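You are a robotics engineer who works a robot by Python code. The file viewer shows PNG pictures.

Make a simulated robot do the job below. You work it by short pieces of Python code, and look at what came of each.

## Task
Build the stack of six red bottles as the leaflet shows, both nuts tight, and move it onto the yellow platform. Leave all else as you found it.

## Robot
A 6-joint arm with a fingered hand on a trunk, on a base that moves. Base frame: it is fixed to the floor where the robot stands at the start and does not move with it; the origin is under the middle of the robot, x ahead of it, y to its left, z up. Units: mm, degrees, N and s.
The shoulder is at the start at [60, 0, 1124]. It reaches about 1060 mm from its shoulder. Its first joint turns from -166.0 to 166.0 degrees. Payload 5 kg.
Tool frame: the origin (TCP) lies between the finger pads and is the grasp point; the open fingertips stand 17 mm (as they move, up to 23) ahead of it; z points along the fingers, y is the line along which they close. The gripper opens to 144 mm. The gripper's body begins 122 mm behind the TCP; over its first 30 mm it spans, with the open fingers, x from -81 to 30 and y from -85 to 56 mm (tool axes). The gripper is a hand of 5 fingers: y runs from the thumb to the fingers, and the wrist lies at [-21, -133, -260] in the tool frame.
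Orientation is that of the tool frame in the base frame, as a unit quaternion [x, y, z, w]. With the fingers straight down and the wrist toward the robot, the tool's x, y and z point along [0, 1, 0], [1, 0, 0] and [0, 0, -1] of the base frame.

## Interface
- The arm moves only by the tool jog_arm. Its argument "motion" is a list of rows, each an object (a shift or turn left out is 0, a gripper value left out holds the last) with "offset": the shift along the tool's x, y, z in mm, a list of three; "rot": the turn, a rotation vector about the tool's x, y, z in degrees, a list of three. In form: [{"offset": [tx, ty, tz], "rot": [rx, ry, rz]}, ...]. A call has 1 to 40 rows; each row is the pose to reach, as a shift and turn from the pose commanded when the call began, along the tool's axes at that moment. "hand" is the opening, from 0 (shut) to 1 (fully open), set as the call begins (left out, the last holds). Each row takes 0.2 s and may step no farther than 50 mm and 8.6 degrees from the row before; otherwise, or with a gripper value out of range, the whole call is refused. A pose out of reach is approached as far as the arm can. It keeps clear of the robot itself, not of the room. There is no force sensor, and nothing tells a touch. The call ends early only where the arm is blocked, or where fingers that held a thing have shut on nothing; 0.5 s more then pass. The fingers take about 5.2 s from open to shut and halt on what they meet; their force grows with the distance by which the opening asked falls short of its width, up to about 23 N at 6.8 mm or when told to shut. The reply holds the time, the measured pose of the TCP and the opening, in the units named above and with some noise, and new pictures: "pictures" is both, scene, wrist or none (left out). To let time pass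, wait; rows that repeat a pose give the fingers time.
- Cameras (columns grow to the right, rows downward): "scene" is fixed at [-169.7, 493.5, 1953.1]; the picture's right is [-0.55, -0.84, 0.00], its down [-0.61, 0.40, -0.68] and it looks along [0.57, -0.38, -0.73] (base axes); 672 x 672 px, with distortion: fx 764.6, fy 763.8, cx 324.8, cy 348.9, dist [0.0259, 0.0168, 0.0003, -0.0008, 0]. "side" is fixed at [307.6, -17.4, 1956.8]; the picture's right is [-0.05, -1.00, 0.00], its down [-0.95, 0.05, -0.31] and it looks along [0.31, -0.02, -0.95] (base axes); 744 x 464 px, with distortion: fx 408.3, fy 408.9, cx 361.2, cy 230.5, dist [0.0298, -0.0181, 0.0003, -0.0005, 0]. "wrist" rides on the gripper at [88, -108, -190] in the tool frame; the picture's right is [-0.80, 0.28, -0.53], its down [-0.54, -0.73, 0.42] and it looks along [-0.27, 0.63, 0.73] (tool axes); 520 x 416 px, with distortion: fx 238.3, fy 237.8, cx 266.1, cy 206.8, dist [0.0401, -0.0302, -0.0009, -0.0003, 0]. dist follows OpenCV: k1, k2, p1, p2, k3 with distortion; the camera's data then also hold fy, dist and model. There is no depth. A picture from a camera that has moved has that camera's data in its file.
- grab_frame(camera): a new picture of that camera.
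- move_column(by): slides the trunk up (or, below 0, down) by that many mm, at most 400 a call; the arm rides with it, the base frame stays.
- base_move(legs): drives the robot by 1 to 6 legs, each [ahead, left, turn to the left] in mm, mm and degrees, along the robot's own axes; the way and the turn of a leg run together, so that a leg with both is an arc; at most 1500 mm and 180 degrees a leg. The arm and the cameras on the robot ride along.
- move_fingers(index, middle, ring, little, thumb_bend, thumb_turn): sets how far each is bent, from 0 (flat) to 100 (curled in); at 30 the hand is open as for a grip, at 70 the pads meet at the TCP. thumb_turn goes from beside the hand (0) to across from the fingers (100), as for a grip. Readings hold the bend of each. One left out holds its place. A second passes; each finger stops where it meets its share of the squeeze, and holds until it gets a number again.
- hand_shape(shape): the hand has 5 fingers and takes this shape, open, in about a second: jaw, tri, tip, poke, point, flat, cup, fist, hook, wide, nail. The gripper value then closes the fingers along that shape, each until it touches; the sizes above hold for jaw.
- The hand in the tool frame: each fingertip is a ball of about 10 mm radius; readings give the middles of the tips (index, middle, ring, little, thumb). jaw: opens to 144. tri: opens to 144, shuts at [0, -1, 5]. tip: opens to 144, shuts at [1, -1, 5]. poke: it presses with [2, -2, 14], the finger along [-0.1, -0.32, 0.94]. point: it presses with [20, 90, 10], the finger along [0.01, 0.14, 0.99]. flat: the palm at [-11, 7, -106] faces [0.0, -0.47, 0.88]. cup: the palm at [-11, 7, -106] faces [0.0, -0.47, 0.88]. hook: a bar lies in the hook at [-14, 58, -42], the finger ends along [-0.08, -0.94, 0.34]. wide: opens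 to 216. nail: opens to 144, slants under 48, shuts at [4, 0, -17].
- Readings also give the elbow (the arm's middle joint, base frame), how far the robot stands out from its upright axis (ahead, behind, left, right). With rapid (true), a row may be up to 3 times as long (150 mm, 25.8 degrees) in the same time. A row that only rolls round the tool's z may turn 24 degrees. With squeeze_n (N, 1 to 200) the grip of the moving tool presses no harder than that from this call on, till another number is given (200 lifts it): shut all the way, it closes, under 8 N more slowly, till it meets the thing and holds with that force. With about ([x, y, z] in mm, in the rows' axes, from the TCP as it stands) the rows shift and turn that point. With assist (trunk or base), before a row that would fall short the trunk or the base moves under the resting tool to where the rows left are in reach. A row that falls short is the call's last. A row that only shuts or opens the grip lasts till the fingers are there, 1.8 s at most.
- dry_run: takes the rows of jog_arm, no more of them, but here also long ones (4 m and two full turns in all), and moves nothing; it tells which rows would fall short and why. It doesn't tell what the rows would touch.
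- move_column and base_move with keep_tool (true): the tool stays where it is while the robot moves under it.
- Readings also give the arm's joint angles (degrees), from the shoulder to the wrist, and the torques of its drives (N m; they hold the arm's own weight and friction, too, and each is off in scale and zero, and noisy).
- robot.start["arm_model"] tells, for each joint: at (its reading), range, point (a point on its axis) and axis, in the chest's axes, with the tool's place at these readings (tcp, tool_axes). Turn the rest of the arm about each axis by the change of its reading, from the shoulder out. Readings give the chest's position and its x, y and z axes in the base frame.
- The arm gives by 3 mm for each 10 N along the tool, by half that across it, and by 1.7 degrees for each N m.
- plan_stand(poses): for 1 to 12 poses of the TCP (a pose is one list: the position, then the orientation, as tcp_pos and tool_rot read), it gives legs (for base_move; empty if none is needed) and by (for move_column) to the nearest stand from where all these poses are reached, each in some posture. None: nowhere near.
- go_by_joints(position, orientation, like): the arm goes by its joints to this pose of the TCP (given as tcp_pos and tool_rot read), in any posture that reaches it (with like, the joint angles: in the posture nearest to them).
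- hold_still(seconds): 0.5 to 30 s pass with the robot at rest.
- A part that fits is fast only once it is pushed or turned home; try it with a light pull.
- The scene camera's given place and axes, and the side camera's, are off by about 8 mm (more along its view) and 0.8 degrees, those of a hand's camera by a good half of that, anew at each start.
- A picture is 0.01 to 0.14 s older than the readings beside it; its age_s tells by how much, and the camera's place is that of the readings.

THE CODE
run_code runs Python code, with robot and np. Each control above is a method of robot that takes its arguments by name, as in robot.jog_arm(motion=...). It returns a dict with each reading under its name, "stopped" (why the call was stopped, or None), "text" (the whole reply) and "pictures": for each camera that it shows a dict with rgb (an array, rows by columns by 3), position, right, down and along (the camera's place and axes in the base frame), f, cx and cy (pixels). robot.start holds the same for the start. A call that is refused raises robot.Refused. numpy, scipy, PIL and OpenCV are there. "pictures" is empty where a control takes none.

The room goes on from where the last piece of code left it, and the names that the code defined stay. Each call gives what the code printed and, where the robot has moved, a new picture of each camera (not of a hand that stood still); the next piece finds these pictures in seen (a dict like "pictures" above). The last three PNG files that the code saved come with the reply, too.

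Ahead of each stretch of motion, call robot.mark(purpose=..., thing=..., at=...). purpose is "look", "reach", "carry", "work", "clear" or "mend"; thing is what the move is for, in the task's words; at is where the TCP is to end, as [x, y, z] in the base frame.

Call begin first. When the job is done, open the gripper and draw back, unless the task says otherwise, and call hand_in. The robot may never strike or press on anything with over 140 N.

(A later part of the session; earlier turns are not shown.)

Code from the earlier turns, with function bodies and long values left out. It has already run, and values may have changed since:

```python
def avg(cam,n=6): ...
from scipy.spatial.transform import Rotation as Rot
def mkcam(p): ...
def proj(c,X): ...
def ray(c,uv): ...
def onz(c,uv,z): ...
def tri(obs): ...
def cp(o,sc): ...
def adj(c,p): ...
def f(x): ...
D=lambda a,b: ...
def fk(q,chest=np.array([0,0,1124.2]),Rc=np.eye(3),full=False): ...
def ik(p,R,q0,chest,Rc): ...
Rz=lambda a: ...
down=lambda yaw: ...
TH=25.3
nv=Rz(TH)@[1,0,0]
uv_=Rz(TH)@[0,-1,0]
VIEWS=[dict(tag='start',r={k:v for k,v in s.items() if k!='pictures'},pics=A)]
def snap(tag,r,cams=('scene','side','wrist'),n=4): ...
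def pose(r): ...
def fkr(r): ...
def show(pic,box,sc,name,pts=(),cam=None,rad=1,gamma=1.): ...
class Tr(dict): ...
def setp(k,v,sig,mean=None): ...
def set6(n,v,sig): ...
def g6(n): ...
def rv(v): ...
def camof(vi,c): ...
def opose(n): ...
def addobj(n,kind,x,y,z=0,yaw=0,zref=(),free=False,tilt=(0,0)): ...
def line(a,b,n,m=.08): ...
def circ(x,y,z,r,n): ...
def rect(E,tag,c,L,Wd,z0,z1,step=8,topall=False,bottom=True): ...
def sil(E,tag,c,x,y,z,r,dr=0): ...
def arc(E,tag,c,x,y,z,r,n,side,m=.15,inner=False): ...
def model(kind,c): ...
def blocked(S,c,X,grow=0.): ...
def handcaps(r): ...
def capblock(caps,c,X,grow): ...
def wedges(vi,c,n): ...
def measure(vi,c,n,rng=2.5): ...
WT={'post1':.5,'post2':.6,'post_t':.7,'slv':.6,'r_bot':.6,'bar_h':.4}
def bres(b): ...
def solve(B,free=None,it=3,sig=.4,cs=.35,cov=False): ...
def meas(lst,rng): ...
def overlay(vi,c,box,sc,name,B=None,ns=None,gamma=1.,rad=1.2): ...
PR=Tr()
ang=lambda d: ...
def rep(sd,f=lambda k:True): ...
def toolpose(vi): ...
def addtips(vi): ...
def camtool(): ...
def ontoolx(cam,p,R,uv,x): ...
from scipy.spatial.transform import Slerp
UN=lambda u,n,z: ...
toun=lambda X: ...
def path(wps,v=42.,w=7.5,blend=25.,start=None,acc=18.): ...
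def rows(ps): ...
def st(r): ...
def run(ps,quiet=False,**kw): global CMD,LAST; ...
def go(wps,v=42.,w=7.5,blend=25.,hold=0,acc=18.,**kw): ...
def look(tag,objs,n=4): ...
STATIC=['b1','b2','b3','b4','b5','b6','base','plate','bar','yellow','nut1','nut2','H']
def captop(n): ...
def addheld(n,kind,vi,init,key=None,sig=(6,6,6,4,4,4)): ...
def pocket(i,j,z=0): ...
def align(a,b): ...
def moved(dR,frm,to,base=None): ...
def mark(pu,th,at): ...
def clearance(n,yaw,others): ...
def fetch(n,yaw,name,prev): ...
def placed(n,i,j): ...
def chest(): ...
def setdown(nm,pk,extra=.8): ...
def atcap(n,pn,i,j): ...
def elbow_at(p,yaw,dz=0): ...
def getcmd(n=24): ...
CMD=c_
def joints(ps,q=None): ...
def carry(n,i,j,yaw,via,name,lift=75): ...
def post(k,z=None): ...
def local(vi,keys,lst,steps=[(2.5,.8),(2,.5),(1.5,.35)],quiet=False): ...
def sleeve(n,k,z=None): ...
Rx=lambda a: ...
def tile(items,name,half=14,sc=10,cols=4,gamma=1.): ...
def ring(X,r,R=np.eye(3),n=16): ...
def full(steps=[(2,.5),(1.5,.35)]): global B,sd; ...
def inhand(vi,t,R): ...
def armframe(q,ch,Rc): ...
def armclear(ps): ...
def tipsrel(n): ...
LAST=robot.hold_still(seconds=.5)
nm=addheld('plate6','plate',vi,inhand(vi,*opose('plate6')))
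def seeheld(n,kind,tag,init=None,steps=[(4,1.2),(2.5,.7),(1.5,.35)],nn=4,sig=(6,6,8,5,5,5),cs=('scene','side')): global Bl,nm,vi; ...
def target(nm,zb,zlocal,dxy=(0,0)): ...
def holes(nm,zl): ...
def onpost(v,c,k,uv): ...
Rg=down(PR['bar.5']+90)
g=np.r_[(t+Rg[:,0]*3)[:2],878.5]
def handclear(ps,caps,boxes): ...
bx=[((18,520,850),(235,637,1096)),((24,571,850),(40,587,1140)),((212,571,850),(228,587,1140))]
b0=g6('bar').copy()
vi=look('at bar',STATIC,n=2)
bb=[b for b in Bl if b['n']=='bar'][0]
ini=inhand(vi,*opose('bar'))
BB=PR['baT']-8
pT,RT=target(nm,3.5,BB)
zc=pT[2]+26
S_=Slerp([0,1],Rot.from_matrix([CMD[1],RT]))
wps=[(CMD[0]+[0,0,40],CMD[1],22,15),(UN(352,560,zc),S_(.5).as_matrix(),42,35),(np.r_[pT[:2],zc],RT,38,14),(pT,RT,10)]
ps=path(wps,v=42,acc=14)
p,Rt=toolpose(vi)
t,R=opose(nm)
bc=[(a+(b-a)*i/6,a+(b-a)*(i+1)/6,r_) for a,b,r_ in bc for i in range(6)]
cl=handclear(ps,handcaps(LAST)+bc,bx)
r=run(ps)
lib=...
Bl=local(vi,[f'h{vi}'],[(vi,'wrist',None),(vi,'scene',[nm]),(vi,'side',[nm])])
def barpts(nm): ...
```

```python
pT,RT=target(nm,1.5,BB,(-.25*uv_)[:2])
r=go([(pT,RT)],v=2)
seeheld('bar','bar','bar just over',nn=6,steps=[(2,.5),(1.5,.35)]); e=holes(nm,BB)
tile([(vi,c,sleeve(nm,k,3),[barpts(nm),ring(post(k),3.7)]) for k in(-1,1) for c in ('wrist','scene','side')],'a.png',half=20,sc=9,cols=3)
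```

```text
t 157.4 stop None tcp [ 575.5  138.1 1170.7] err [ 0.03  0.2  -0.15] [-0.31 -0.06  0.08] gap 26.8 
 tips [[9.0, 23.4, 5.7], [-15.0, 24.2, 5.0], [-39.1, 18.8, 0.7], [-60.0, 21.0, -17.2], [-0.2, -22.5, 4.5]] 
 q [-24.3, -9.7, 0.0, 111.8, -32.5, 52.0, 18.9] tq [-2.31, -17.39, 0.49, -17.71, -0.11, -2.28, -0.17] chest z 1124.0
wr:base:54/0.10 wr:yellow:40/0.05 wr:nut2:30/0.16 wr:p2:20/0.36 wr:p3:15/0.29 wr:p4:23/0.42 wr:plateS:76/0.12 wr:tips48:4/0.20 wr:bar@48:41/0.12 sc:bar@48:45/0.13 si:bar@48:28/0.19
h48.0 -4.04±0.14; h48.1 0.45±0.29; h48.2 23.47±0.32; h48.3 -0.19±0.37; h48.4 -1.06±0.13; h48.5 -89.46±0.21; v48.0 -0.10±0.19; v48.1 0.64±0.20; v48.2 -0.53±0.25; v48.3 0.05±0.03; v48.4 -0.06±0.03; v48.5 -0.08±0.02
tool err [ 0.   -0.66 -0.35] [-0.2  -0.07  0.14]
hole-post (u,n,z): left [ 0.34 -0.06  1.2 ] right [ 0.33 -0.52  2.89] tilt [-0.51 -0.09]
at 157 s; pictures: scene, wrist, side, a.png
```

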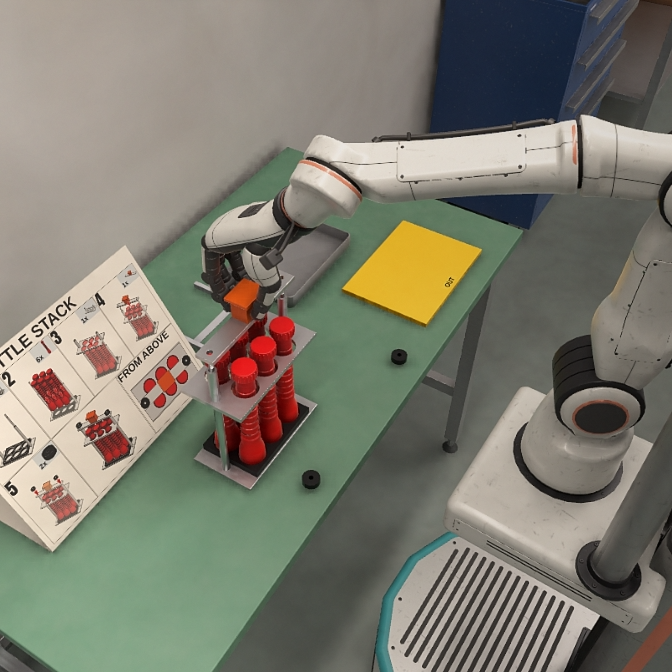

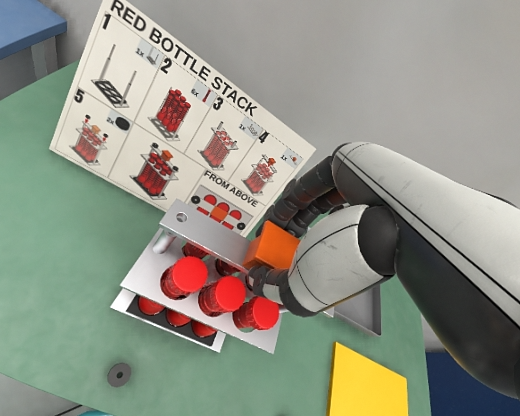

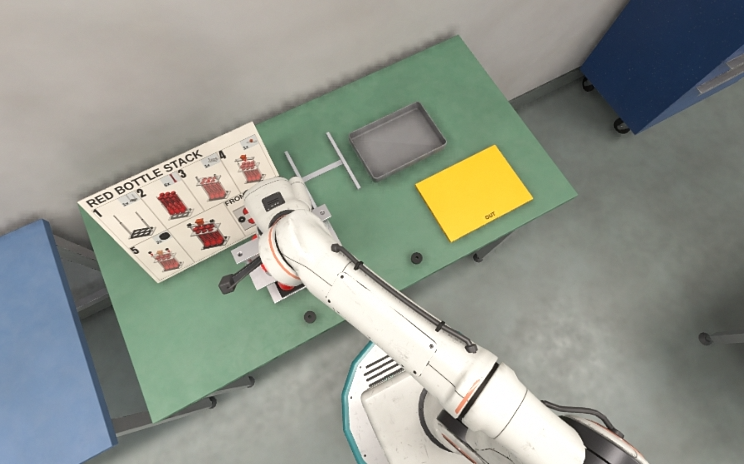

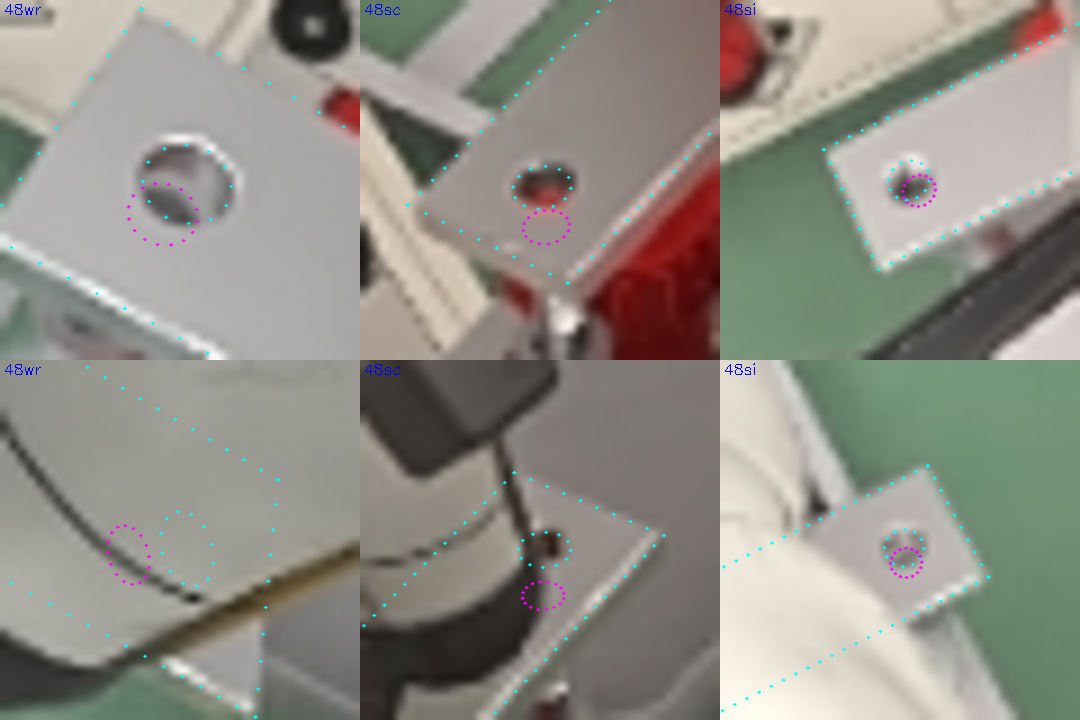

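```python
p0_,R0_=CMD; d=-.5*uv_; h0=g6(f'h{vi}')
r=run([(p0_+d+[0,0,-z],R0_) for z in (.7,2.2,4.4,6.5)])
seeheld('bar','bar','bar starting',nn=4,steps=[(3,.8),(2,.5),(1.5,.35)]); e=holes(nm,BB)
if e[:,2].max()<-2.5:
    r=go([(CMD[0]+[0,0,-29.8-e[:,2].mean()],R0_)],v=6,acc=3)
    seeheld('bar','bar','bar seated',nn=4,steps=[(3,.8),(2,.5),(1.5,.35)]); e=holes(nm,BB)
tile([(vi,c,sleeve(nm,k,3),[barpts(nm),ring(post(k),3.7)]) for k in(-1,1) for c in ('wrist','scene','side')],'a.png',half=25,sc=7,cols=3)
```

```text
t 158.5 stop None tcp [ 575.7  137.3 1163.4] err [ 0.44 -1.06 -0.95] [-0.35  0.1   0.08] gap 26.8 
 tips [[9.0, 23.4, 5.7], [-15.0, 24.2, 5.0], [-39.1, 18.8, 0.7], [-60.0, 21.0, -17.2], [-0.2, -22.5, 4.5]] 
 q [-24.4, -9.4, 0.0, 112.4, -32.5, 51.0, 19.6] tq [-3.03, -18.05, 0.98, -17.48, -0.26, -2.42, -0.04] chest z 1124.0
wr:base:51/0.06 wr:yellow:40/0.05 wr:nut2:30/0.17 wr:p2:17/0.24 wr:p3:13/0.20 wr:p4:20/0.31 wr:plateS:67/0.09 wr:tips49:4/0.20 wr:bar@49:43/0.18 sc:bar@49:44/0.14 si:bar@49:29/0.20
h49.0 -4.15±0.13; h49.1 0.57±0.30; h49.2 23.57±0.31; h49.3 -0.16±0.38; h49.4 -1.10±0.13; h49.5 -89.52±0.23; v49.0 0.27±0.19; v49.1 0.28±0.20; v49.2 -1.01±0.24; v49.3 0.04±0.03; v49.4 -0.03±0.03; v49.5 -0.12±0.02
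tool err [ 0.06 -0.6  -0.63] [-0.24  0.01  0.09]
hole-post (u,n,z): left [-0.08  0.25 -5.74] right [-0.09 -0.54 -3.93] tilt [-0.55  0.03]
t 160.1 stop None tcp [ 575.8  137.2 1143.6] err [ 0.54 -1.16  4.21] [-0.12 -0.18  0.17] gap 27.8 
 tips [[9.0, 23.4, 5.7], [-14.2, 22.2, 4.1], [-39.1, 18.8, 0.7], [-60.0, 21.0, -17.2], [-0.2, -22.5, 4.5]] 
 q [-24.4, -8.9, 0.0, 115.1, -32.8, 47.3, 22.4] tq [-3.44, -13.03, 1.09, -12.77, 0.23, -1.61, -0.04] chest z 1124.2
wr:base:59/0.10 wr:yellow:39/0.05 wr:nut2:29/0.21 wr:p2:18/0.24 wr:p3:9/0.91 wr:p4:16/0.68 wr:p5:3/0.24 wr:p6:5/0.32 wr:plateS:55/0.15 wr:tips50:5/0.16 wr:bar@50:38/0.09 sc:bar@50:37/0.09 si:bar@50:17/0.26
h50.0 -4.87±0.13; h50.1 0.31±0.32; h50.2 22.72±0.31; h50.3 -0.27±0.36; h50.4 -3.04±0.13; h50.5 -89.77±0.29; v50.0 0.09±0.19; v50.1 0.00±0.19; v50.2 -0.01±0.24; v50.3 0.00±0.03; v50.4 -0.02±0.03; v50.5 -0.02±0.02
tool err [-0.09 -0.7   3.54] [-0.08 -0.29  0.18]
hole-post (u,n,z): left [  0.94   0.26 -28.85] right [  0.76  -1.1  -20.7 ] tilt [-2.48 -0.4 ]
at 160 s; pictures: scene, wrist, side, a.png
```

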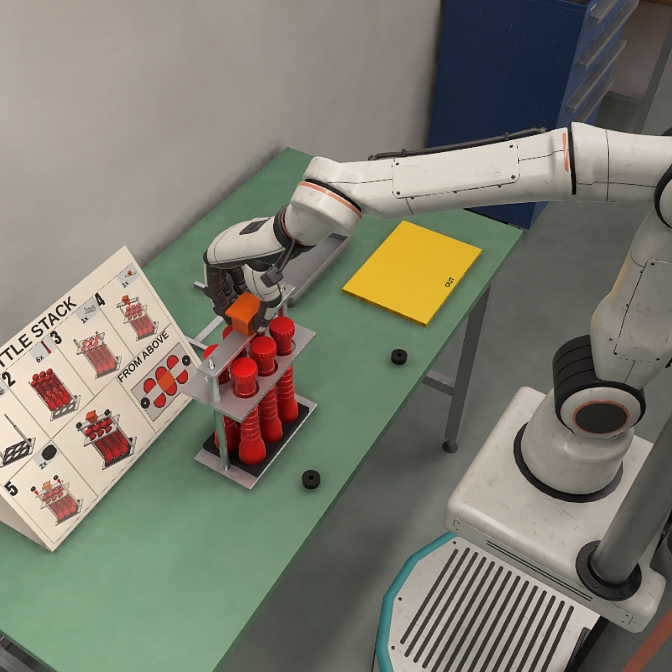

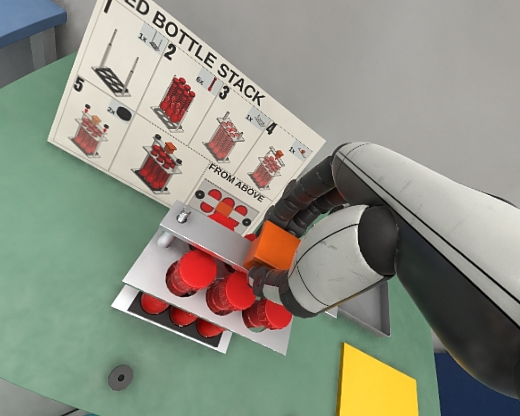

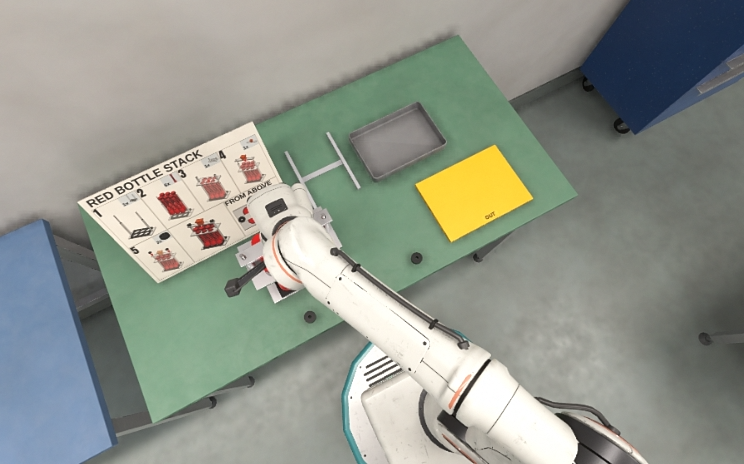

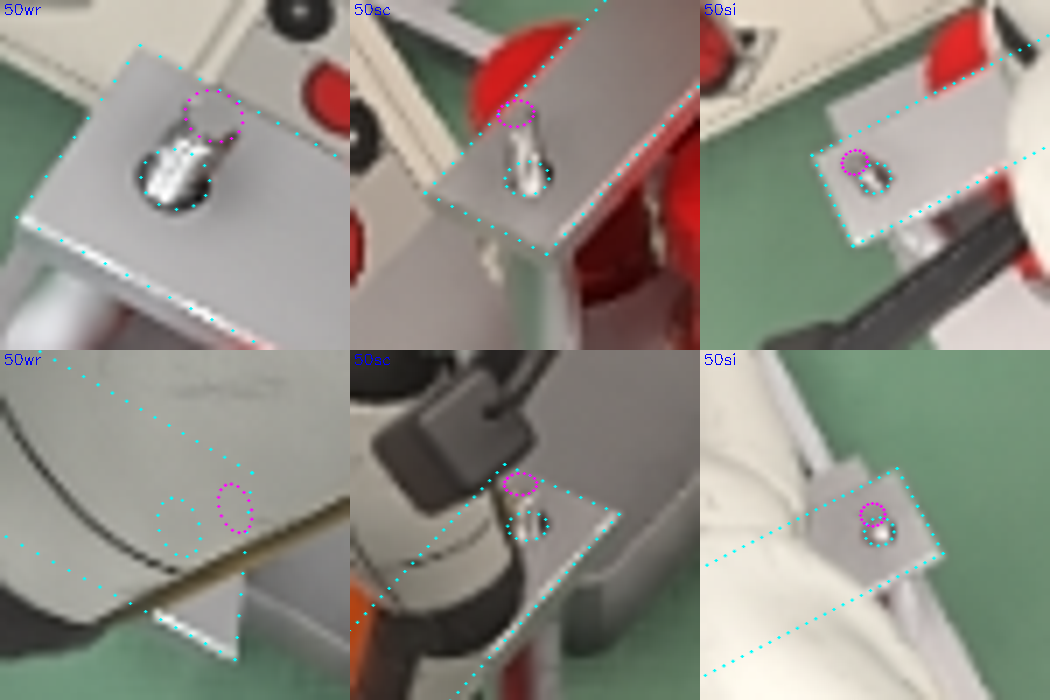

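```python
L_=sleeve(nm,-1,BB); p1_,R1_=moved(Rz(.45),L_,L_-1.0*uv_+[0,0,3.6]); mark('work','handle bar',p1_-[0,0,4])
r=go([(p1_,R1_)],v=2)
seeheld('bar','bar','bar eased',nn=4,steps=[(4,1.2),(3,.8),(2,.5),(1.5,.35)]); e=holes(nm,BB)
tile([(vi,c,sleeve(nm,k,3),[barpts(nm),ring(post(k),3.7)]) for k in(-1,1) for c in ('wrist','scene','side')],'a.png',half=25,sc=7,cols=3)
```

```text
t 161.0 stop None tcp [ 575.   138.2 1144.5] err [-0.46 -1.36  1.51] [-0.03  0.17 -0.21] gap 27.8 
 tips [[9.0, 23.4, 5.7], [-14.2, 22.2, 4.1], [-39.1, 18.8, 0.7], [-60.0, 21.0, -17.2], [-0.2, -22.5, 4.5]] 
 q [-24.2, -8.9, 0.0, 114.8, -32.0, 47.5, 21.7] tq [-3.1, -16.55, 1.02, -15.46, 0.14, -2.03, -0.01] chest z 1124.0
wr:base:61/0.09 wr:yellow:39/0.05 wr:nut2:30/0.12 wr:p2:17/0.26 wr:p3:8/0.93 wr:p4:16/0.76 wr:p6:5/0.12 wr:plateS:58/0.12 wr:tips51:5/0.26 wr:bar@51:38/0.12 sc:bar@51:33/0.07 si:bar@51:17/0.30
h51.0 -5.01±0.14; h51.1 0.43±0.32; h51.2 23.12±0.32; h51.3 -0.23±0.34; h51.4 -3.35±0.14; h51.5 -89.80±0.27; v51.0 -0.44±0.18; v51.1 -0.55±0.19; v51.2 -0.87±0.24; v51.3 0.05±0.03; v51.4 -0.05±0.03; v51.5 -0.03±0.02
tool err [-0.31 -1.16  0.27] [ 0.07  0.13 -0.23]
hole-post (u,n,z): left [  0.26   0.49 -28.92] right [  0.08  -0.8  -20.83] tilt [-2.47 -0.05]
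at 161 s; pictures: scene, wrist, side, a.png
```

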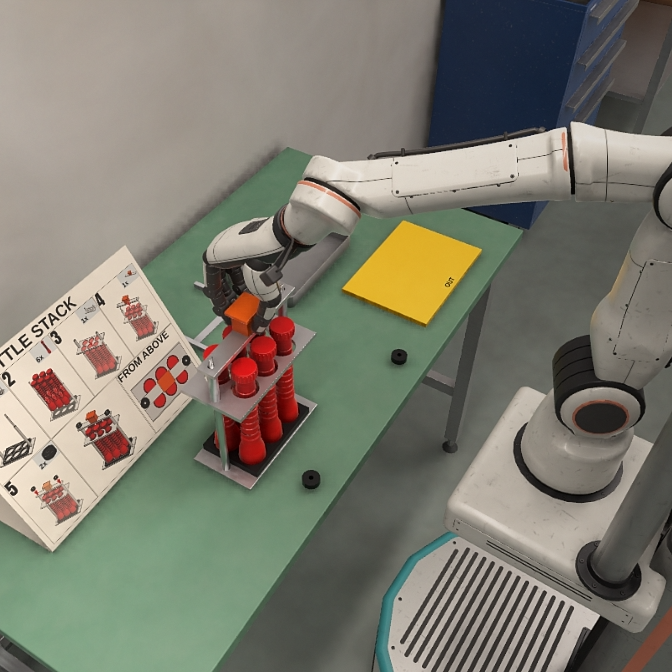

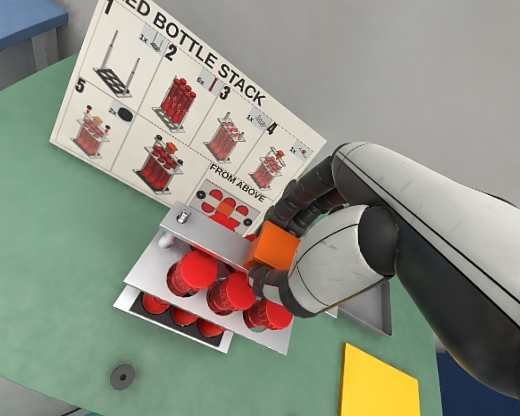

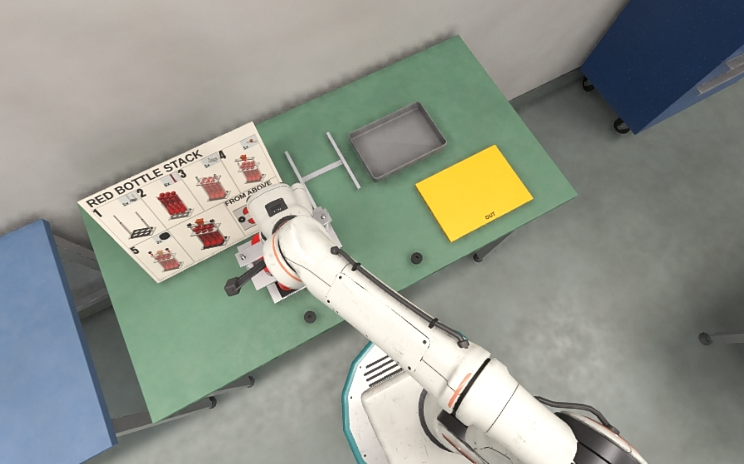

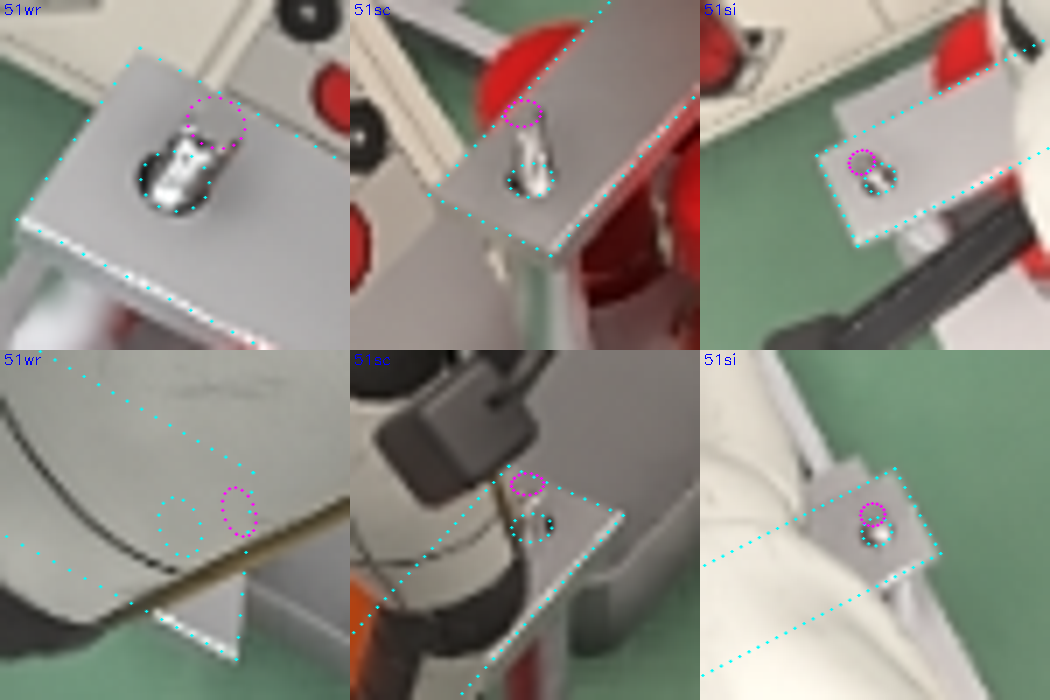

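```python
L_=sleeve(nm,-1,BB); tl=lambda a:Rot.from_rotvec(nv*np.radians(a)).as_matrix()
print((tl(2.5)@uv_)[2])
ps=[moved(tl(a)@Rz(y),L_,L_+[0,0,z]-.15*nv) for a,y,z in [(0,.25,1.),(0,.38,1.2),(.5,.38,.8),(1.2,.38,.3),(2.,.38,0),(2.6,.38,-.4)]]
r=run(ps)
t,R=opose(nm); h=g6(f'h{vi}')
seeheld('bar','bar','bar levelled',nn=4,steps=[(5,1.5),(4,1.2),(3,.8),(2,.5),(1.5,.35)]); e=holes(nm,BB)
tile([(vi,c,sleeve(nm,k,3),[barpts(nm),ring(post(k),3.7)]) for k in(-1,1) for c in ('wrist','scene','side')],'a.png',half=25,sc=7,cols=3)
```

```text
-0.043619387365336
t 162.4 stop None tcp [ 576.4  137.8 1138.8] err [-0.04 -0.7   0.24] [0.04 0.1  0.01] gap 27.7 
 tips [[9.0, 23.4, 5.7], [-14.2, 22.2, 4.1], [-39.1, 18.8, 0.7], [-60.0, 21.0, -17.2], [0.8, -22.8, 4.6]] 
 q [-22.2, -9.3, 0.0, 116.0, -26.6, 44.5, 18.6] tq [-2.22, -16.58, 0.96, -16.01, 0.15, -2.24, -0.12] chest z 1124.1
wr:base:56/0.07 wr:yellow:26/0.04 wr:nut2:29/0.22 wr:p2:17/0.26 wr:p3:9/1.32 wr:p4:19/0.58 wr:plateS:58/0.09 wr:tips52:4/0.28 wr:bar@52:38/0.19 sc:bar@52:36/0.13 si:bar@52:17/0.29
h52.0 -4.87±0.13; h52.1 0.30±0.33; h52.2 23.16±0.31; h52.3 -0.06±0.36; h52.4 -3.53±0.14; h52.5 -90.10±0.29; v52.0 -0.64±0.20; v52.1 0.31±0.20; v52.2 0.18±0.24; v52.3 -0.06±0.03; v52.4 -0.01±0.03; v52.5 -0.07±0.03
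tool err [ 0.19 -0.37  0.9 ] [0.01 0.02 0.07]
hole-post (u,n,z): left [ -0.33   1.04 -29.14] right [ -0.33   0.99 -28.66] tilt [-0.15  0.02]
at 162 s; pictures: scene, wrist, side, a.png
```

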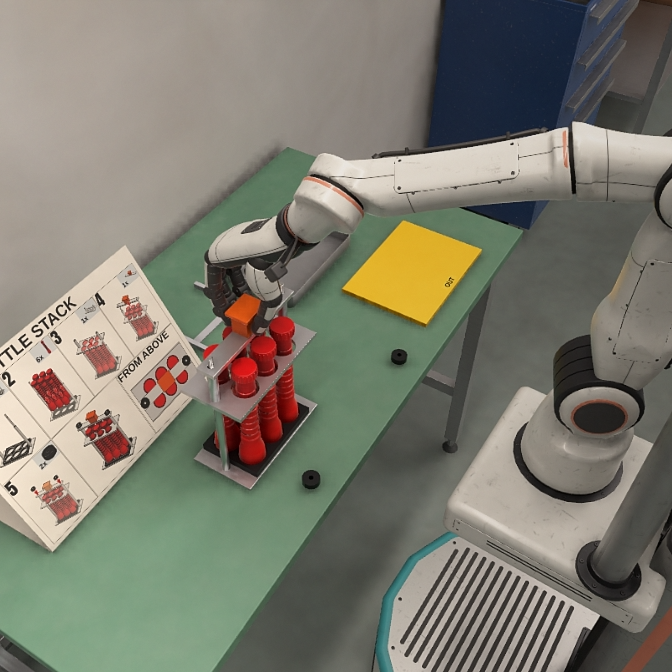

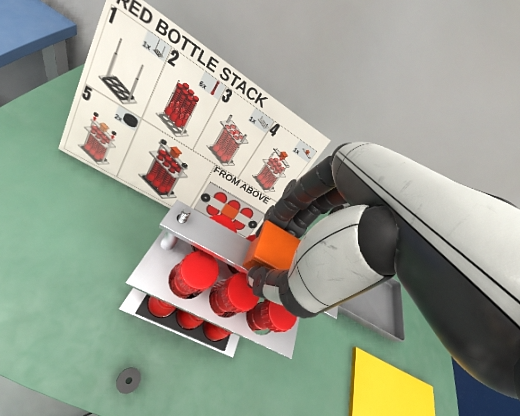

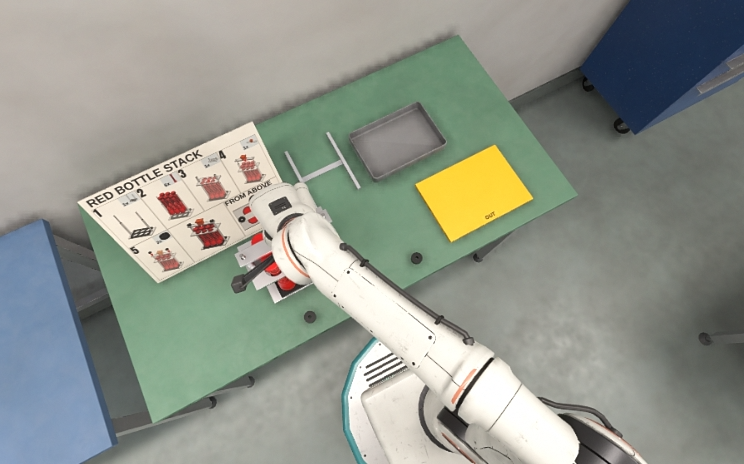

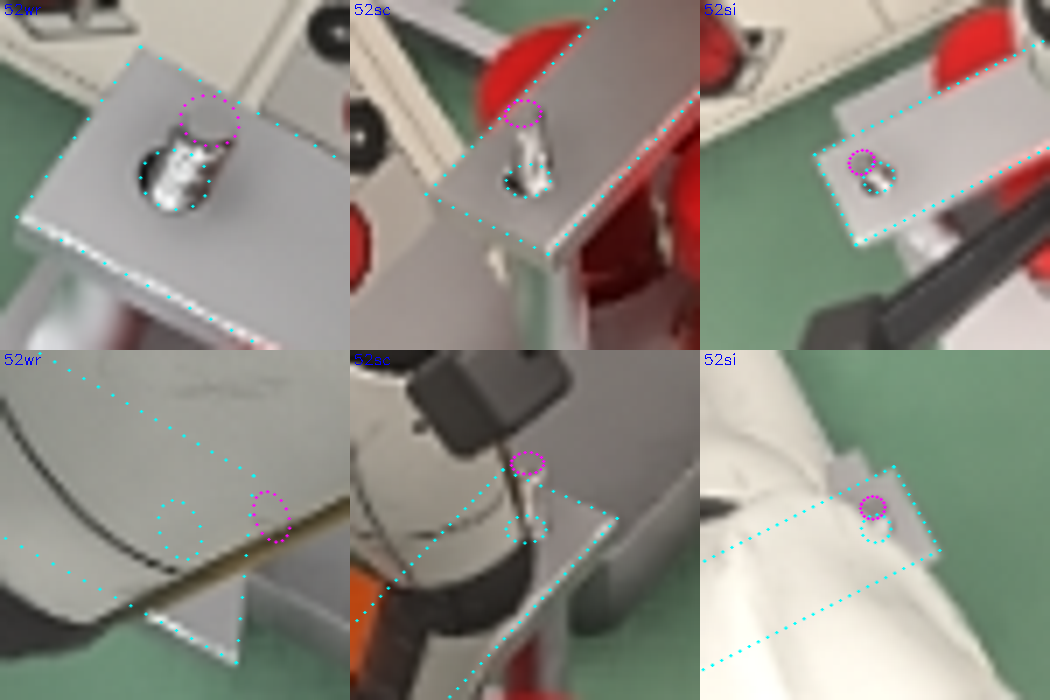

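```python
t,R=opose(nm); addobj('barS','bar',t[0],t[1],t[2],ang(R[:,0]),(),free=True); STATIC.append('barS')
for k in(-1,1):
    P0=post(k)+[0,0,12]
    for sg_ in(1,-1):
        ys=TH+sg_*np.arange(0,260,20); ps=[(P0,down(y)) for y in ys]; Q=joints(ps); print(k,sg_); print(np.c_[ys-TH,Q][Q[:,-1]<30].round(0))
        print(robot.dry_run(motion=rows(ps))['text'][:700])
```

```text
-1 1
[[   0.  -35.   -2.  107.  -41.   54.   33.    0.]
 [  20.  -29.   -4.  109.  -19.   45.   -0.    0.]
 [  40.  -23.   -2.  107.    5.   48.  -41.    0.]
 [  60.  -19.    3.  101.   16.   60.  -74.    0.]
 [  80.  -16.   10.   93.   16.   77. -100.    0.]
 [ 100.  -16.   17.   83.    9.   95. -122.    0.]
 [ 120.  -17.   25.   72.   -2.  114. -144.    0.]
 [ 140.  -19.   33.   60.  -18.  134. -169.    0.]]
would fall short: row 9, 10, 11, 12, 13 (row 9: joint 6 at its end (1 is at the shoulder); short by 2.0 mm and 17.0 degrees; the last pose is in reach with the trunk moved by 50.0 mm; with assist the robot looks for a place from which the rows are in reach)
fingertips at the last pose, as now bent (base frame): [[545.0, 195.0, 1145.0], [521.0, 197.0, 1147.0], [497.0, 203.0, 1151.0], [476.0, 202.0, 1168.0], [541.0, 241.0, 1147.0]]
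-1 -1
[[   0.  -35.   -2.  107.  -41.   54.   33.    0.]
 [ -20.  -40.    2.  102.  -56.   70.   53.    0.]
 [ -40.  -43.    9.   94.  -64.   88.   65.    0.]
 [ -60.  -44.   16.   85.  -70.  107.   72.    0.]
 [ -80.  -43.   24.   74.  -76.  126.   75.    0.]
 [-100.  -41.   32.   62.  -86.  149.   73.    0.]
 [-120.  -38.   35.   57.  -91.  164.   77.   11.]
 [-140.  -34.   35.   57.  -81.  164.   96.   26.]
 [-160.  -30.   36.   55.  -69.  164.  115.   28.]
 [-180.  -26.   38.   53.  -57.  164.  134.   19.]
 [-200.  -23.   40.   49.  -47.  163.  154.    0.]
 [-220.  -19.   43.   46.  -37.  160.  172.   27.]]
would fall short: row 7, 8, 9, 10, 11, 12 (row 7: joint 5 at its end (1 is at the shoulder); short by 1.0 mm and 10.0 degrees; another posture of the arm reaches the last pose; with assist the robot looks for a place from which the rows are in reach)
fingertips at the last pose, as now bent (base frame): [[514.0, 224.0, 1145.0], [527.0, 244.0, 1147.0], [544.0, 261.0, 1151.0], [555.0, 280.0, 1168.0], [556.0, 205.0, 1147.0]]
1 1
[[   0.  -10.  -13.  118.  -19.   45.    0.    0.]
 [  20.   -3.  -11.  116.    5.   48.  -41.    0.]
 [  40.    2.   -6.  111.   16.   60.  -76.    0.]
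 [  60.    5.    1.  104.   17.   76. -102.    0.]
 [  80.    5.    8.   95.   10.   93. -124.    0.]
 [ 100.    4.   15.   86.   -0.  110. -145.    0.]
 [ 120.    1.   22.   77.  -14.  127. -168.    0.]]
would fall short: row 8, 9, 10, 11, 12 (row 8: joint 6 at its end (1 is at the shoulder); short by 3.0 mm and 16.0 degrees; another posture of the arm reaches the last pose; with assist the robot looks for a place from which the rows are in reach)
fingertips at the last pose, as now bent (base frame): [[625.0, 25.0, 1145.0], [601.0, 27.0, 1147.0], [578.0, 33.0, 1151.0], [557.0, 33.0, 1168.0], [621.0, 71.0, 1147.0]]
1 -1
[[   0.  -10.  -13.  118.  -19.   45.    0.    0.]
 [ -20.  -17.  -12.  116.  -43.   55.   35.    0.]
 [ -40.  -22.   -7.  112.  -57.   71.   55.    0.]
 [ -60.  -25.   -0.  105.  -64.   88.   68.    0.]
 [ -80.  -26.    7.   96.  -69.  106.   76.    0.]
 [-100.  -25.   15.   87.  -73.  123.   81.    0.]
 [-120.  -22.   21.   78.  -78.  140.   84.    0.]
 [-140.  -19.   27.   70.  -86.  160.   83.    0.]
 [-160.  -15.   28.   68.  -80.  164.   97.   10.]
 [-180.  -10.   29.   67.  -68.  164.  115.   12.]
 [-200.   -6.   31.   64.  -58.  164.  133.    2.]
 [-220.   -2.   27.   69.  -33.  145.  166.    0.]]
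would fall short: row 9, 10, 11, 12, 13 (row 9: joint 5 at its end (1 is at the shoulder); short by 2.0 mm and 14.0 degrees; another posture of the arm reaches the last pose; with assist the robot looks for a place from which the rows are in reach)
fingertips at the last pose, as now bent (base frame): [[594.0, 54.0, 1145.0], [608.0, 74.0, 1147.0], [625.0, 91.0, 1151.0], [635.0, 110.0, 1168.0], [637.0, 35.0, 1147.0]]
at 162 s; pictures: scene, wrist, side
```

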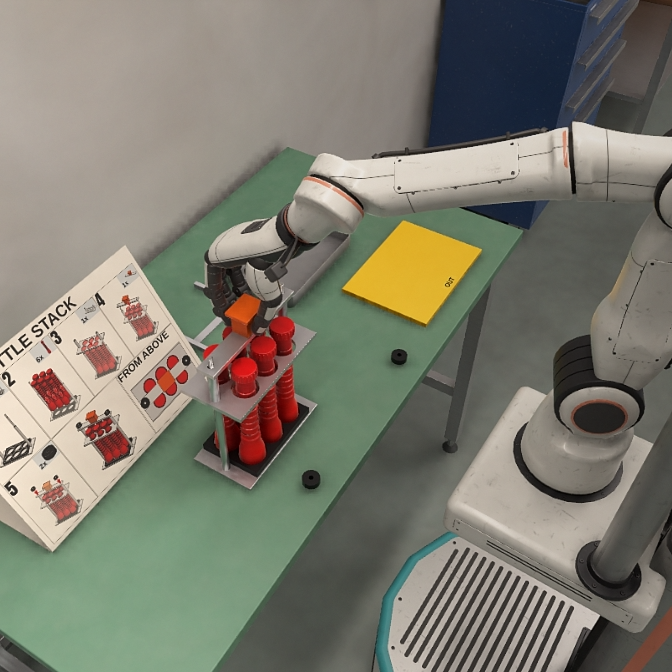

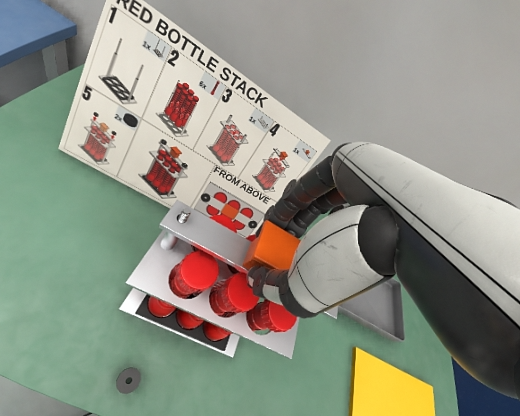

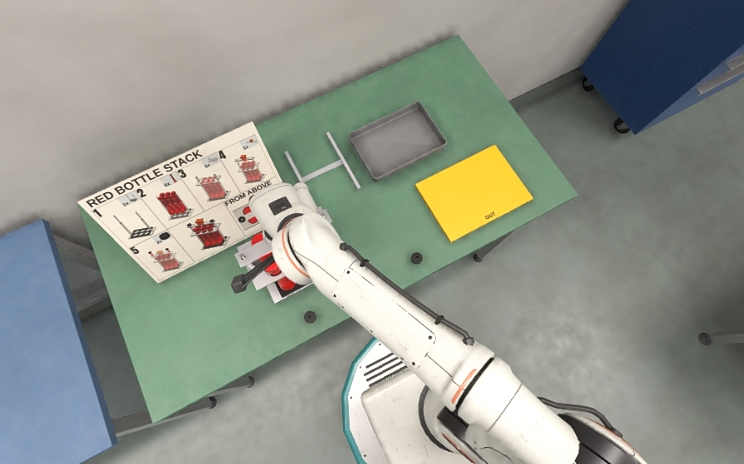

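```python
mark('clear','handle bar',np.r_[CMD[0][:2],1192])
r=run([CMD],hand=58/144,quiet=True); print(r['finger_gap'])
r=go([(np.r_[CMD[0][:2],1192],down(TH))],v=25,quiet=True)
LAST=robot.hand_shape(shape='tri'); st(LAST)
Rg=down(TH+8); g=np.r_[(opose('nut2')[0]-Rg[:,1]*1.)[:2],867.5]
wps=[(UN(95,400,1190),Rg,42,35),(g-20*nv+[0,0,100],Rg,42,25),(g+[0,0,28],Rg,25)]
ps=path(wps,v=42); bx2=bx+[((100,558,850),(152,600,1162))]
cl=handclear(ps,handcaps(VIEWS[1]['r']),bx2); cl2=handclear(ps,handcaps(VIEWS[2]['r']),bx2); print(cl,cl2)
assert cl[:-4].min()>3 and cl2.min()>0
mark('reach','first nut',g)
r=run(ps,hand=42/144)
vi=look('over nut2',STATIC); b0=g6('nut2').copy()
Bl=local(vi,['nut2','barS'],[(vi,'wrist',None),(vi,'scene',['nut2','barS']),(vi,'side',['nut2','barS'])]); print(g6('nut2')-b0,toolpose(vi)[0]-CMD[0]); holes('barS',BB)
overlay(vi,'wrist',(190,200,320,330),6,'a.png',None,['nut2',f'tips{vi}'],gamma=.7);
```

```text
56.8
t 166.0 stop None tcp [ 578.1  136.5 1191.3] err [ 1.66 -2.   -0.7 ] [ 0.12  0.19 -0.14] gap 135.3 
 tips [[12.5, 78.1, 6.0], [-11.9, 81.1, 6.4], [-36.0, -9.9, -76.1], [-52.9, -13.2, -81.0], [-0.1, -82.6, 3.2]] 
 q [-24.2, -9.7, 0.0, 108.9, -32.4, 55.2, 15.9] tq [-2.96, -16.17, 0.75, -16.21, 0.03, -2.1, -0.11] chest z 1124.1
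[ 47.  26.  11.  11.  38.  60.  27.  15.  10.   7.   3.  -3.  -9. -14. -14.] [13. 11. 15. 45. 78. 87. 67. 41. 28. 25. 21. 16.  9.  3.  1.]
Traceback (most recent call last):
  File "code76", line 10, in <module>
    assert cl[:-4].min()>3 and cl2.min()>0
           ^^^^^^^^^^^^^^^^^^^^^^^^^^^^^^^
AssertionError
at 166 s; pictures: scene, wrist, side
```

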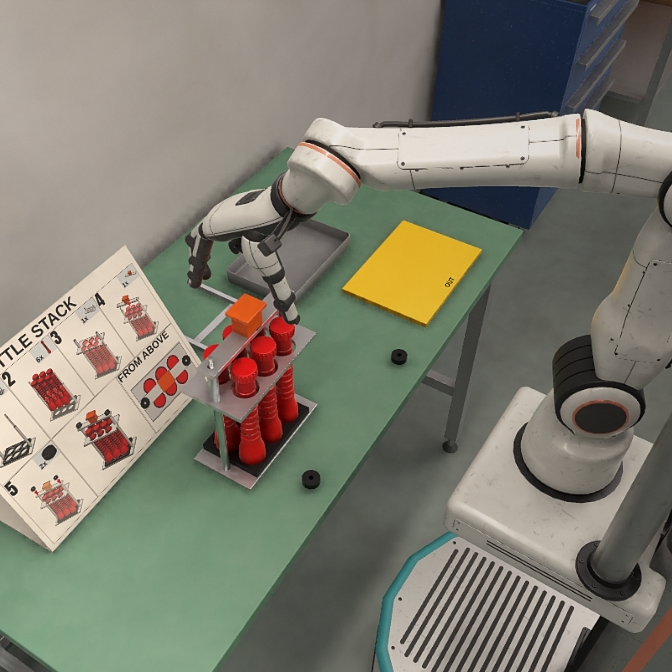

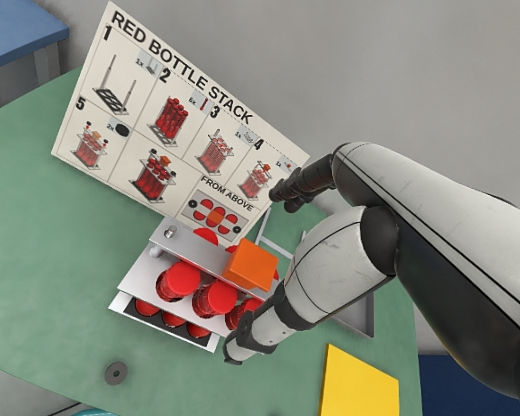

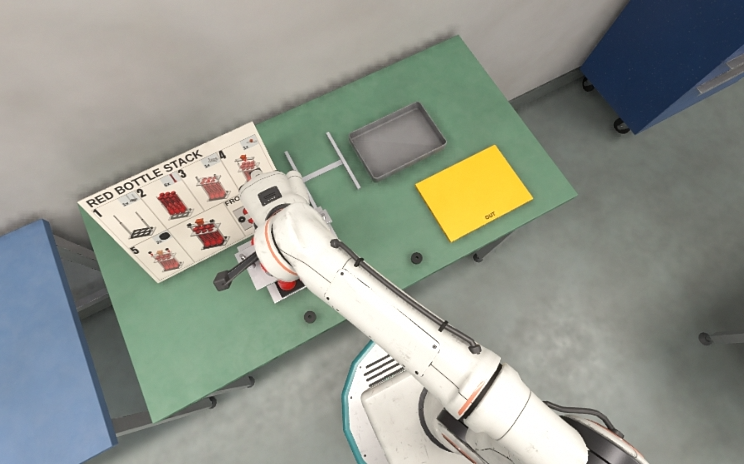

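```python
bx2=[((18,521,1036),(235,637,1047)),((52,530,850),(201,628,1096)),((18,521,850),(235,637,872)),((24,571,850),(40,587,1140)),((212,571,850),(228,587,1140)),((100,558,1110),(152,600,1162)),((18,563,1110),(235,596,1120))]
wps=[(UN(95,400,1190),Rg,38,35),(g-28*nv+[0,0,90],Rg,38,25),(g+[0,0,28],Rg,22)]
ps=path(wps,v=38); Q=joints(ps); print(Q[-1],Q[:,2].max(),Q[:,4].min(),robot.dry_run(motion=rows(ps))['text'][:300])
cl=handclear(ps,handcaps(VIEWS[1]['r']),bx2); cl2=handclear(ps,handcaps(VIEWS[2]['r']),bx2); print(cl,cl2)
assert cl[:-3].min()>8 and cl2.min()>8
mark('reach','first nut',g)
r=run(ps,hand=42/144)
vi=look('over nut2',STATIC); b0=g6('nut2').copy()
Bl=local(vi,['nut2','barS'],[(vi,'wrist',None),(vi,'scene',['nut2','barS']),(vi,'side',['nut2','barS'])]); print(g6('nut2')-b0,toolpose(vi)[0]-CMD[0]); holes('barS',BB)
overlay(vi,'wrist',(190,200,320,330),6,'a.png',None,['nut2',f'tips{vi}'],gamma=.7);
```

```text
[-38.37  -1.12 147.   -86.15  19.48  99.57   8.85] 146.99999999999997 19.482681880053466 would fall short: row 11, 12, 13, 14, 15, 16 (row 11: joint 3 at its end (1 is at the shoulder); short by 22.0 mm and 0.0 degrees; the last pose is in reach with the trunk moved by -100.0 mm; with assist the robot looks for a place from which the rows are in reach)
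fingertips at the last pose, as no
[47. 25. 11. 11. 31. 57. 47. 30. 22. 17. 14. 20. 14.  5. -4. -7.] [13. 11. 15. 41. 72. 90. 79. 64. 46. 40. 32. 36. 32. 23. 15. 11.]
Traceback (most recent call last):
  File "code77", line 8, in <module>
    r=run(ps,hand=42/144)
AssertionError: [[-24.86 -10.86 110.01 -32.74  55.3   16.04   0.  ]
 [-26.52 -14.46 113.31 -33.21  55.85  16.46   0.  ]
 [-29.31 -19.63 117.7  -34.2   57.18  17.21   0.  ]
 [-32.69 -24.76 121.68 -35.66  59.18  18.27   0.  ]
 [-36.81 -29.79 125.21 -37.66  61.91  19.73   0.  ]
 [-41.18 -34.04 129.72 -39.61  62.81  22.67   0.  ]
 [-42.08 -33.93 134.67 -40.16  57.67  27.89   0.  ]
 [-42.05 -32.42 138.91 -40.67  51.48  33.14   0.  ]
 [-42.02 -30.05 142.7  -42.17  45.08  39.4    0.  ]
 [-41.99 -26.73 145.98 -45.29  38.53  47.28   0.  ]
 [-41.95 -21.03 147.   -49.4   33.63  55.15   5.75]
 [-41.71 -15.01 147.   -54.54  29.64  63.24  11.41]
 [-40.97 -10.85 147.   -60.1   26.27  70.65  12.54]
 [-39.86  -6.76 147.   -68.44  22.85  80.51  11.65]
 [-38.8   -2.76 147.   -80.21  20.23  93.36   9.84]
 [-38.37  -1.12 147.   -86.15  19.48  99.57   8.85]]
at 166 s; pictures: scene, wrist, side
```

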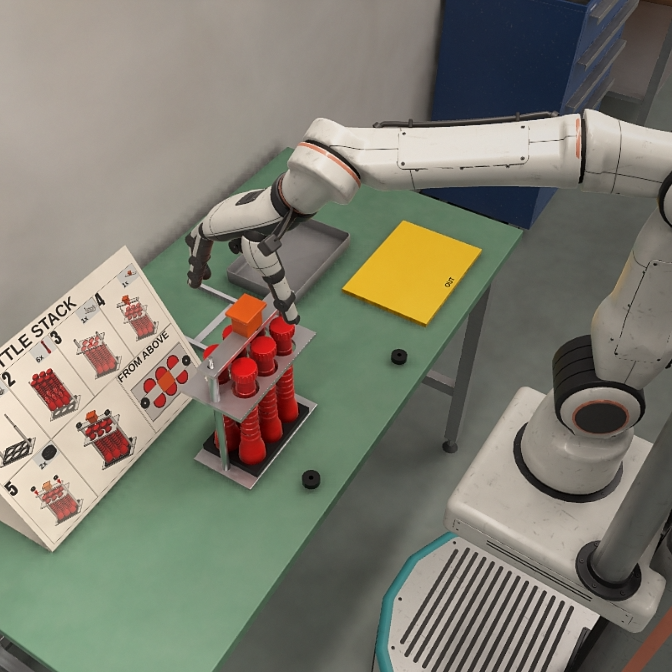

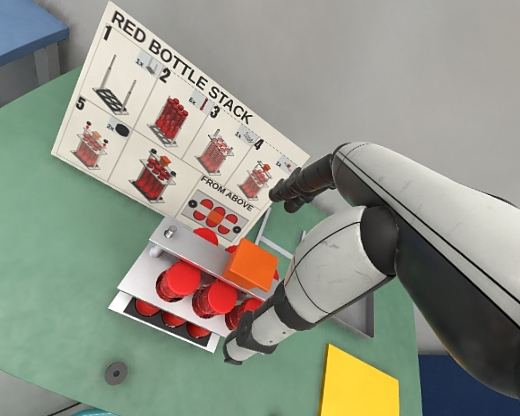

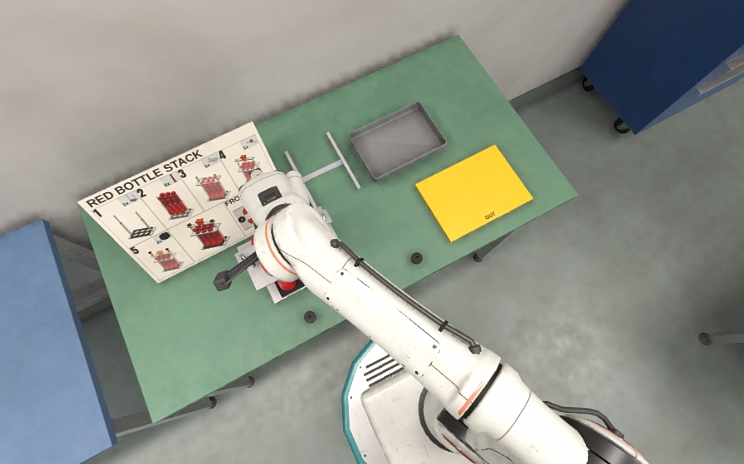

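```python
def hcaps(r): return handcaps(r)+[(np.array([-66,30,-92.]),np.array([-55,-50,-155.]),17),(np.array([88,-108,-190.]),np.array([20,-85,-200.]),22)]
for n in ['nut2','nut1']:
    for a in range(-60,121,15):
        R=down(TH+a); g=np.r_[opose(n)[0][:2],867.5]; out=[]
        for p in (g,g+[0,0,100]-8*nv,g+[0,0,200]-15*nv):
            q,e=min([ik(p,R,q0,*chest()) for q0 in ([-30,5,0,135,-70,50,80],[-20,5,0,135,50,50,-110])],key=lambda x:x[1]); out.append((int(q[3]),int(q[5]),int(q[6]),round(e),handclear([(p,R)],hcaps(VIEWS[2]['r']),bx2)[0].item()))
        print(n,a,out)
```

```text
nut2 -60 [(127, -65, -21, 0, 36.0), (126, 79, 107, 0, 39.0), (120, 95, 93, 0, 53.0)]
nut2 -45 [(133, 57, 120, 0, 28.0), (132, -70, -38, 0, 30.0), (126, 85, 86, 0, 44.0)]
nut2 -30 [(139, -47, -35, 0, 22.0), (137, 59, 96, 0, 25.0), (131, 74, 78, 0, 38.0)]
nut2 -15 [(144, -37, -40, 0, 17.0), (142, -47, -66, 0, 22.0), (135, 61, 67, 0, 33.0)]
nut2 0 [(146, -26, -47, 5, 11.0), (146, 33, 76, 0, 17.0), (139, 49, 50, 0, 28.0)]
nut2 15 [(146, -13, -51, 12, 10.0), (146, 20, 48, 4, 15.0), (140, 38, 24, 0, 27.0)]
nut2 30 [(146, 7, -157, 11, 12.0), (146, 14, -17, 4, 14.0), (140, 34, -14, 0, 30.0)]
nut2 45 [(146, 18, -136, 2, 3.0), (145, 22, -74, 0, 6.0), (138, 39, -53, 0, 37.0)]
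nut2 60 [(143, -29, 60, 0, -1.0), (142, 36, -99, 0, 3.0), (135, 50, -81, 0, 41.0)]
nut2 75 [(138, 39, -137, 0, -0.0), (136, 48, -115, 0, 3.0), (130, 61, -102, 0, 39.0)]
nut2 90 [(132, 49, -142, 0, 5.0), (131, 60, -128, 0, 8.0), (125, 73, -119, 0, 40.0)]
nut2 105 [(126, 58, -148, 0, -8.0), (125, -70, 78, 0, 17.0), (119, 83, -133, 0, 44.0)]
nut2 120 [(119, 67, -156, 0, -32.0), (119, -79, 74, 0, 13.0), (114, 93, -147, 0, 52.0)]
nut1 -60 [(146, -36, -46, 12, 47.0), (146, 45, 82, 6, 96.0), (141, 59, 61, 0, 152.0)]
nut1 -45 [(146, -24, -65, 25, 77.0), (146, 34, 60, 17, 122.0), (144, 47, 40, 0, 178.0)]
nut1 -30 [(146, 8, 86, 30, 113.0), (146, 23, 22, 21, 154.0), (145, 38, 8, 0, 183.0)]
nut1 -15 [(146, 8, -101, 27, 149.0), (146, 22, -37, 18, 169.0), (144, 38, -31, 0, 174.0)]
nut1 0 [(146, 22, -122, 16, 159.0), (146, 30, -81, 8, 158.0), (141, 46, -66, 0, 165.0)]
nut1 15 [(146, 33, -138, 0, 147.0), (145, 41, -106, 0, 146.0), (138, 57, -92, 0, 157.0)]
nut1 30 [(141, -42, 60, 0, 137.0), (139, 53, -121, 0, 138.0), (133, 68, -111, 0, 149.0)]
nut1 45 [(135, -51, 60, 0, 132.0), (134, 64, -134, 0, 133.0), (128, 78, -126, 0, 145.0)]
nut1 60 [(129, 60, -152, 0, 126.0), (128, 73, -145, 0, 127.0), (122, 88, -140, 0, 139.0)]
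nut1 75 [(123, -68, 57, 0, 122.0), (122, 82, -155, 0, 123.0), (117, 97, -153, 0, 136.0)]
nut1 90 [(118, -75, 55, 0, 124.0), (117, 89, -165, 0, 126.0), (112, 105, -166, 0, 139.0)]
nut1 105 [(114, -82, 51, 0, 130.0), (113, -96, 62, 0, 120.0), (108, -113, 75, 0, 142.0)]
nut1 120 [(110, -87, 46, 0, 126.0), (110, -102, 56, 0, 112.0), (105, -119, 69, 0, 139.0)]
at 166 s; pictures: none, as the robot has not moved
```

```python
Rg=down(TH-22); g=np.r_[(opose('nut2')[0]-Rg[:,1]*1.)[:2],867.5]
wps=[(UN(90,405,1190),Rg,38,35),(g-20*nv+[0,0,90],Rg,38,25),(g+[0,0,28],Rg,22)]
ps=path(wps,v=38); Q=joints(ps); print(Q[-1],Q[:,2].max(),Q[:,4].min()); dr=robot.dry_run(motion=rows(ps+[(g,Rg)]))['text']; print(dr[:300])
cl=handclear(ps,handcaps(VIEWS[1]['r']),bx2); cl2=handclear(ps,hcaps(VIEWS[2]['r']),bx2); print(cl,cl2)
assert cl[:-3].min()>8 and cl2.min()>8 and dr.startswith('every')
mark('reach','first nut',g)
r=run(ps,hand=42/144)
vi=look('over nut2',STATIC); b0=g6('nut2').copy()
Bl=local(vi,['nut2','barS'],[(vi,'wrist',None),(vi,'scene',['nut2','barS']),(vi,'side',['nut2','barS'])]); print(g6('nut2')-b0,toolpose(vi)[0]-CMD[0]); holes('barS',BB)
overlay(vi,'wrist',(190,200,320,330),6,'a.png',None,['nut2',f'tips{vi}'],gamma=.7);
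```

```text
[-48.59   3.92 142.12 -76.35  44.34 111.4    0.  ] 142.47435998159236 44.341178309764935
every row is in reach
fingertips at the last pose, as now bent (base frame): [[515.0, 127.0, 862.0], [517.0, 103.0, 862.0], [427.0, 75.0, 945.0], [425.0, 59.0, 950.0], [352.0, 106.0, 864.0]]
[47. 25. 11. 11. 31. 56. 46. 28. 21. 15. 18. 17. 13.  6.  0. -2.] [13. 11. 13. 38. 70. 94. 81. 66. 50. 43. 35. 37. 35. 30. 24. 21.]
t 170.0 stop None tcp [431.9 111.1 895.8] err [-3.07 -0.08  0.3 ] [0.07 0.25 0.02] gap 40.9 
 tips [[11.8, 31.2, 5.5], [-11.8, 30.9, 5.0], [-34.5, -9.9, -78.2], [-51.8, -11.4, -88.2], [-0.2, -32.0, 3.7]] 
 q [-48.7, 3.7, 0.0, 142.1, -75.9, 44.4, 111.1] tq [-3.12, -14.87, 1.03, -10.29, -0.47, 0.81, -0.11] chest z 1124.1
wr:base:58/0.37 wr:nut2:19/0.14 wr:p2:32/0.51 wr:p3:40/0.68 wr:p5:16/0.31 wr:p6:13/0.61 wr:plateS:53/0.12 wr:tips53:22/0.43 sc:barS:64/0.09 si:barS:75/0.19
barS.0 577.65±0.24; barS.1 135.00±0.16; barS.2 1116.72±0.30; barS.3 0.08±0.20; barS.4 -0.54±0.21; barS.5 -64.70±0.18; nut2.0 436.22±0.27; nut2.1 111.06±0.26; v53.0 -0.20±0.25; v53.1 -0.03±0.27; v53.2 0.97±0.21; v53.3 0.03±0.05; v53.4 -0.08±0.04; v53.5 0.08±0.05
[ 0.25 -0.17  0.    0.    0.    0.  ] [-1.26 -0.01 -0.18]
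hole-post (u,n,z): left [ -0.55   0.52 -28.49] right [ -0.55   0.22 -27.97] tilt [-0.16 -0.52]
at 170 s; pictures: scene, wrist, side, a.png
```

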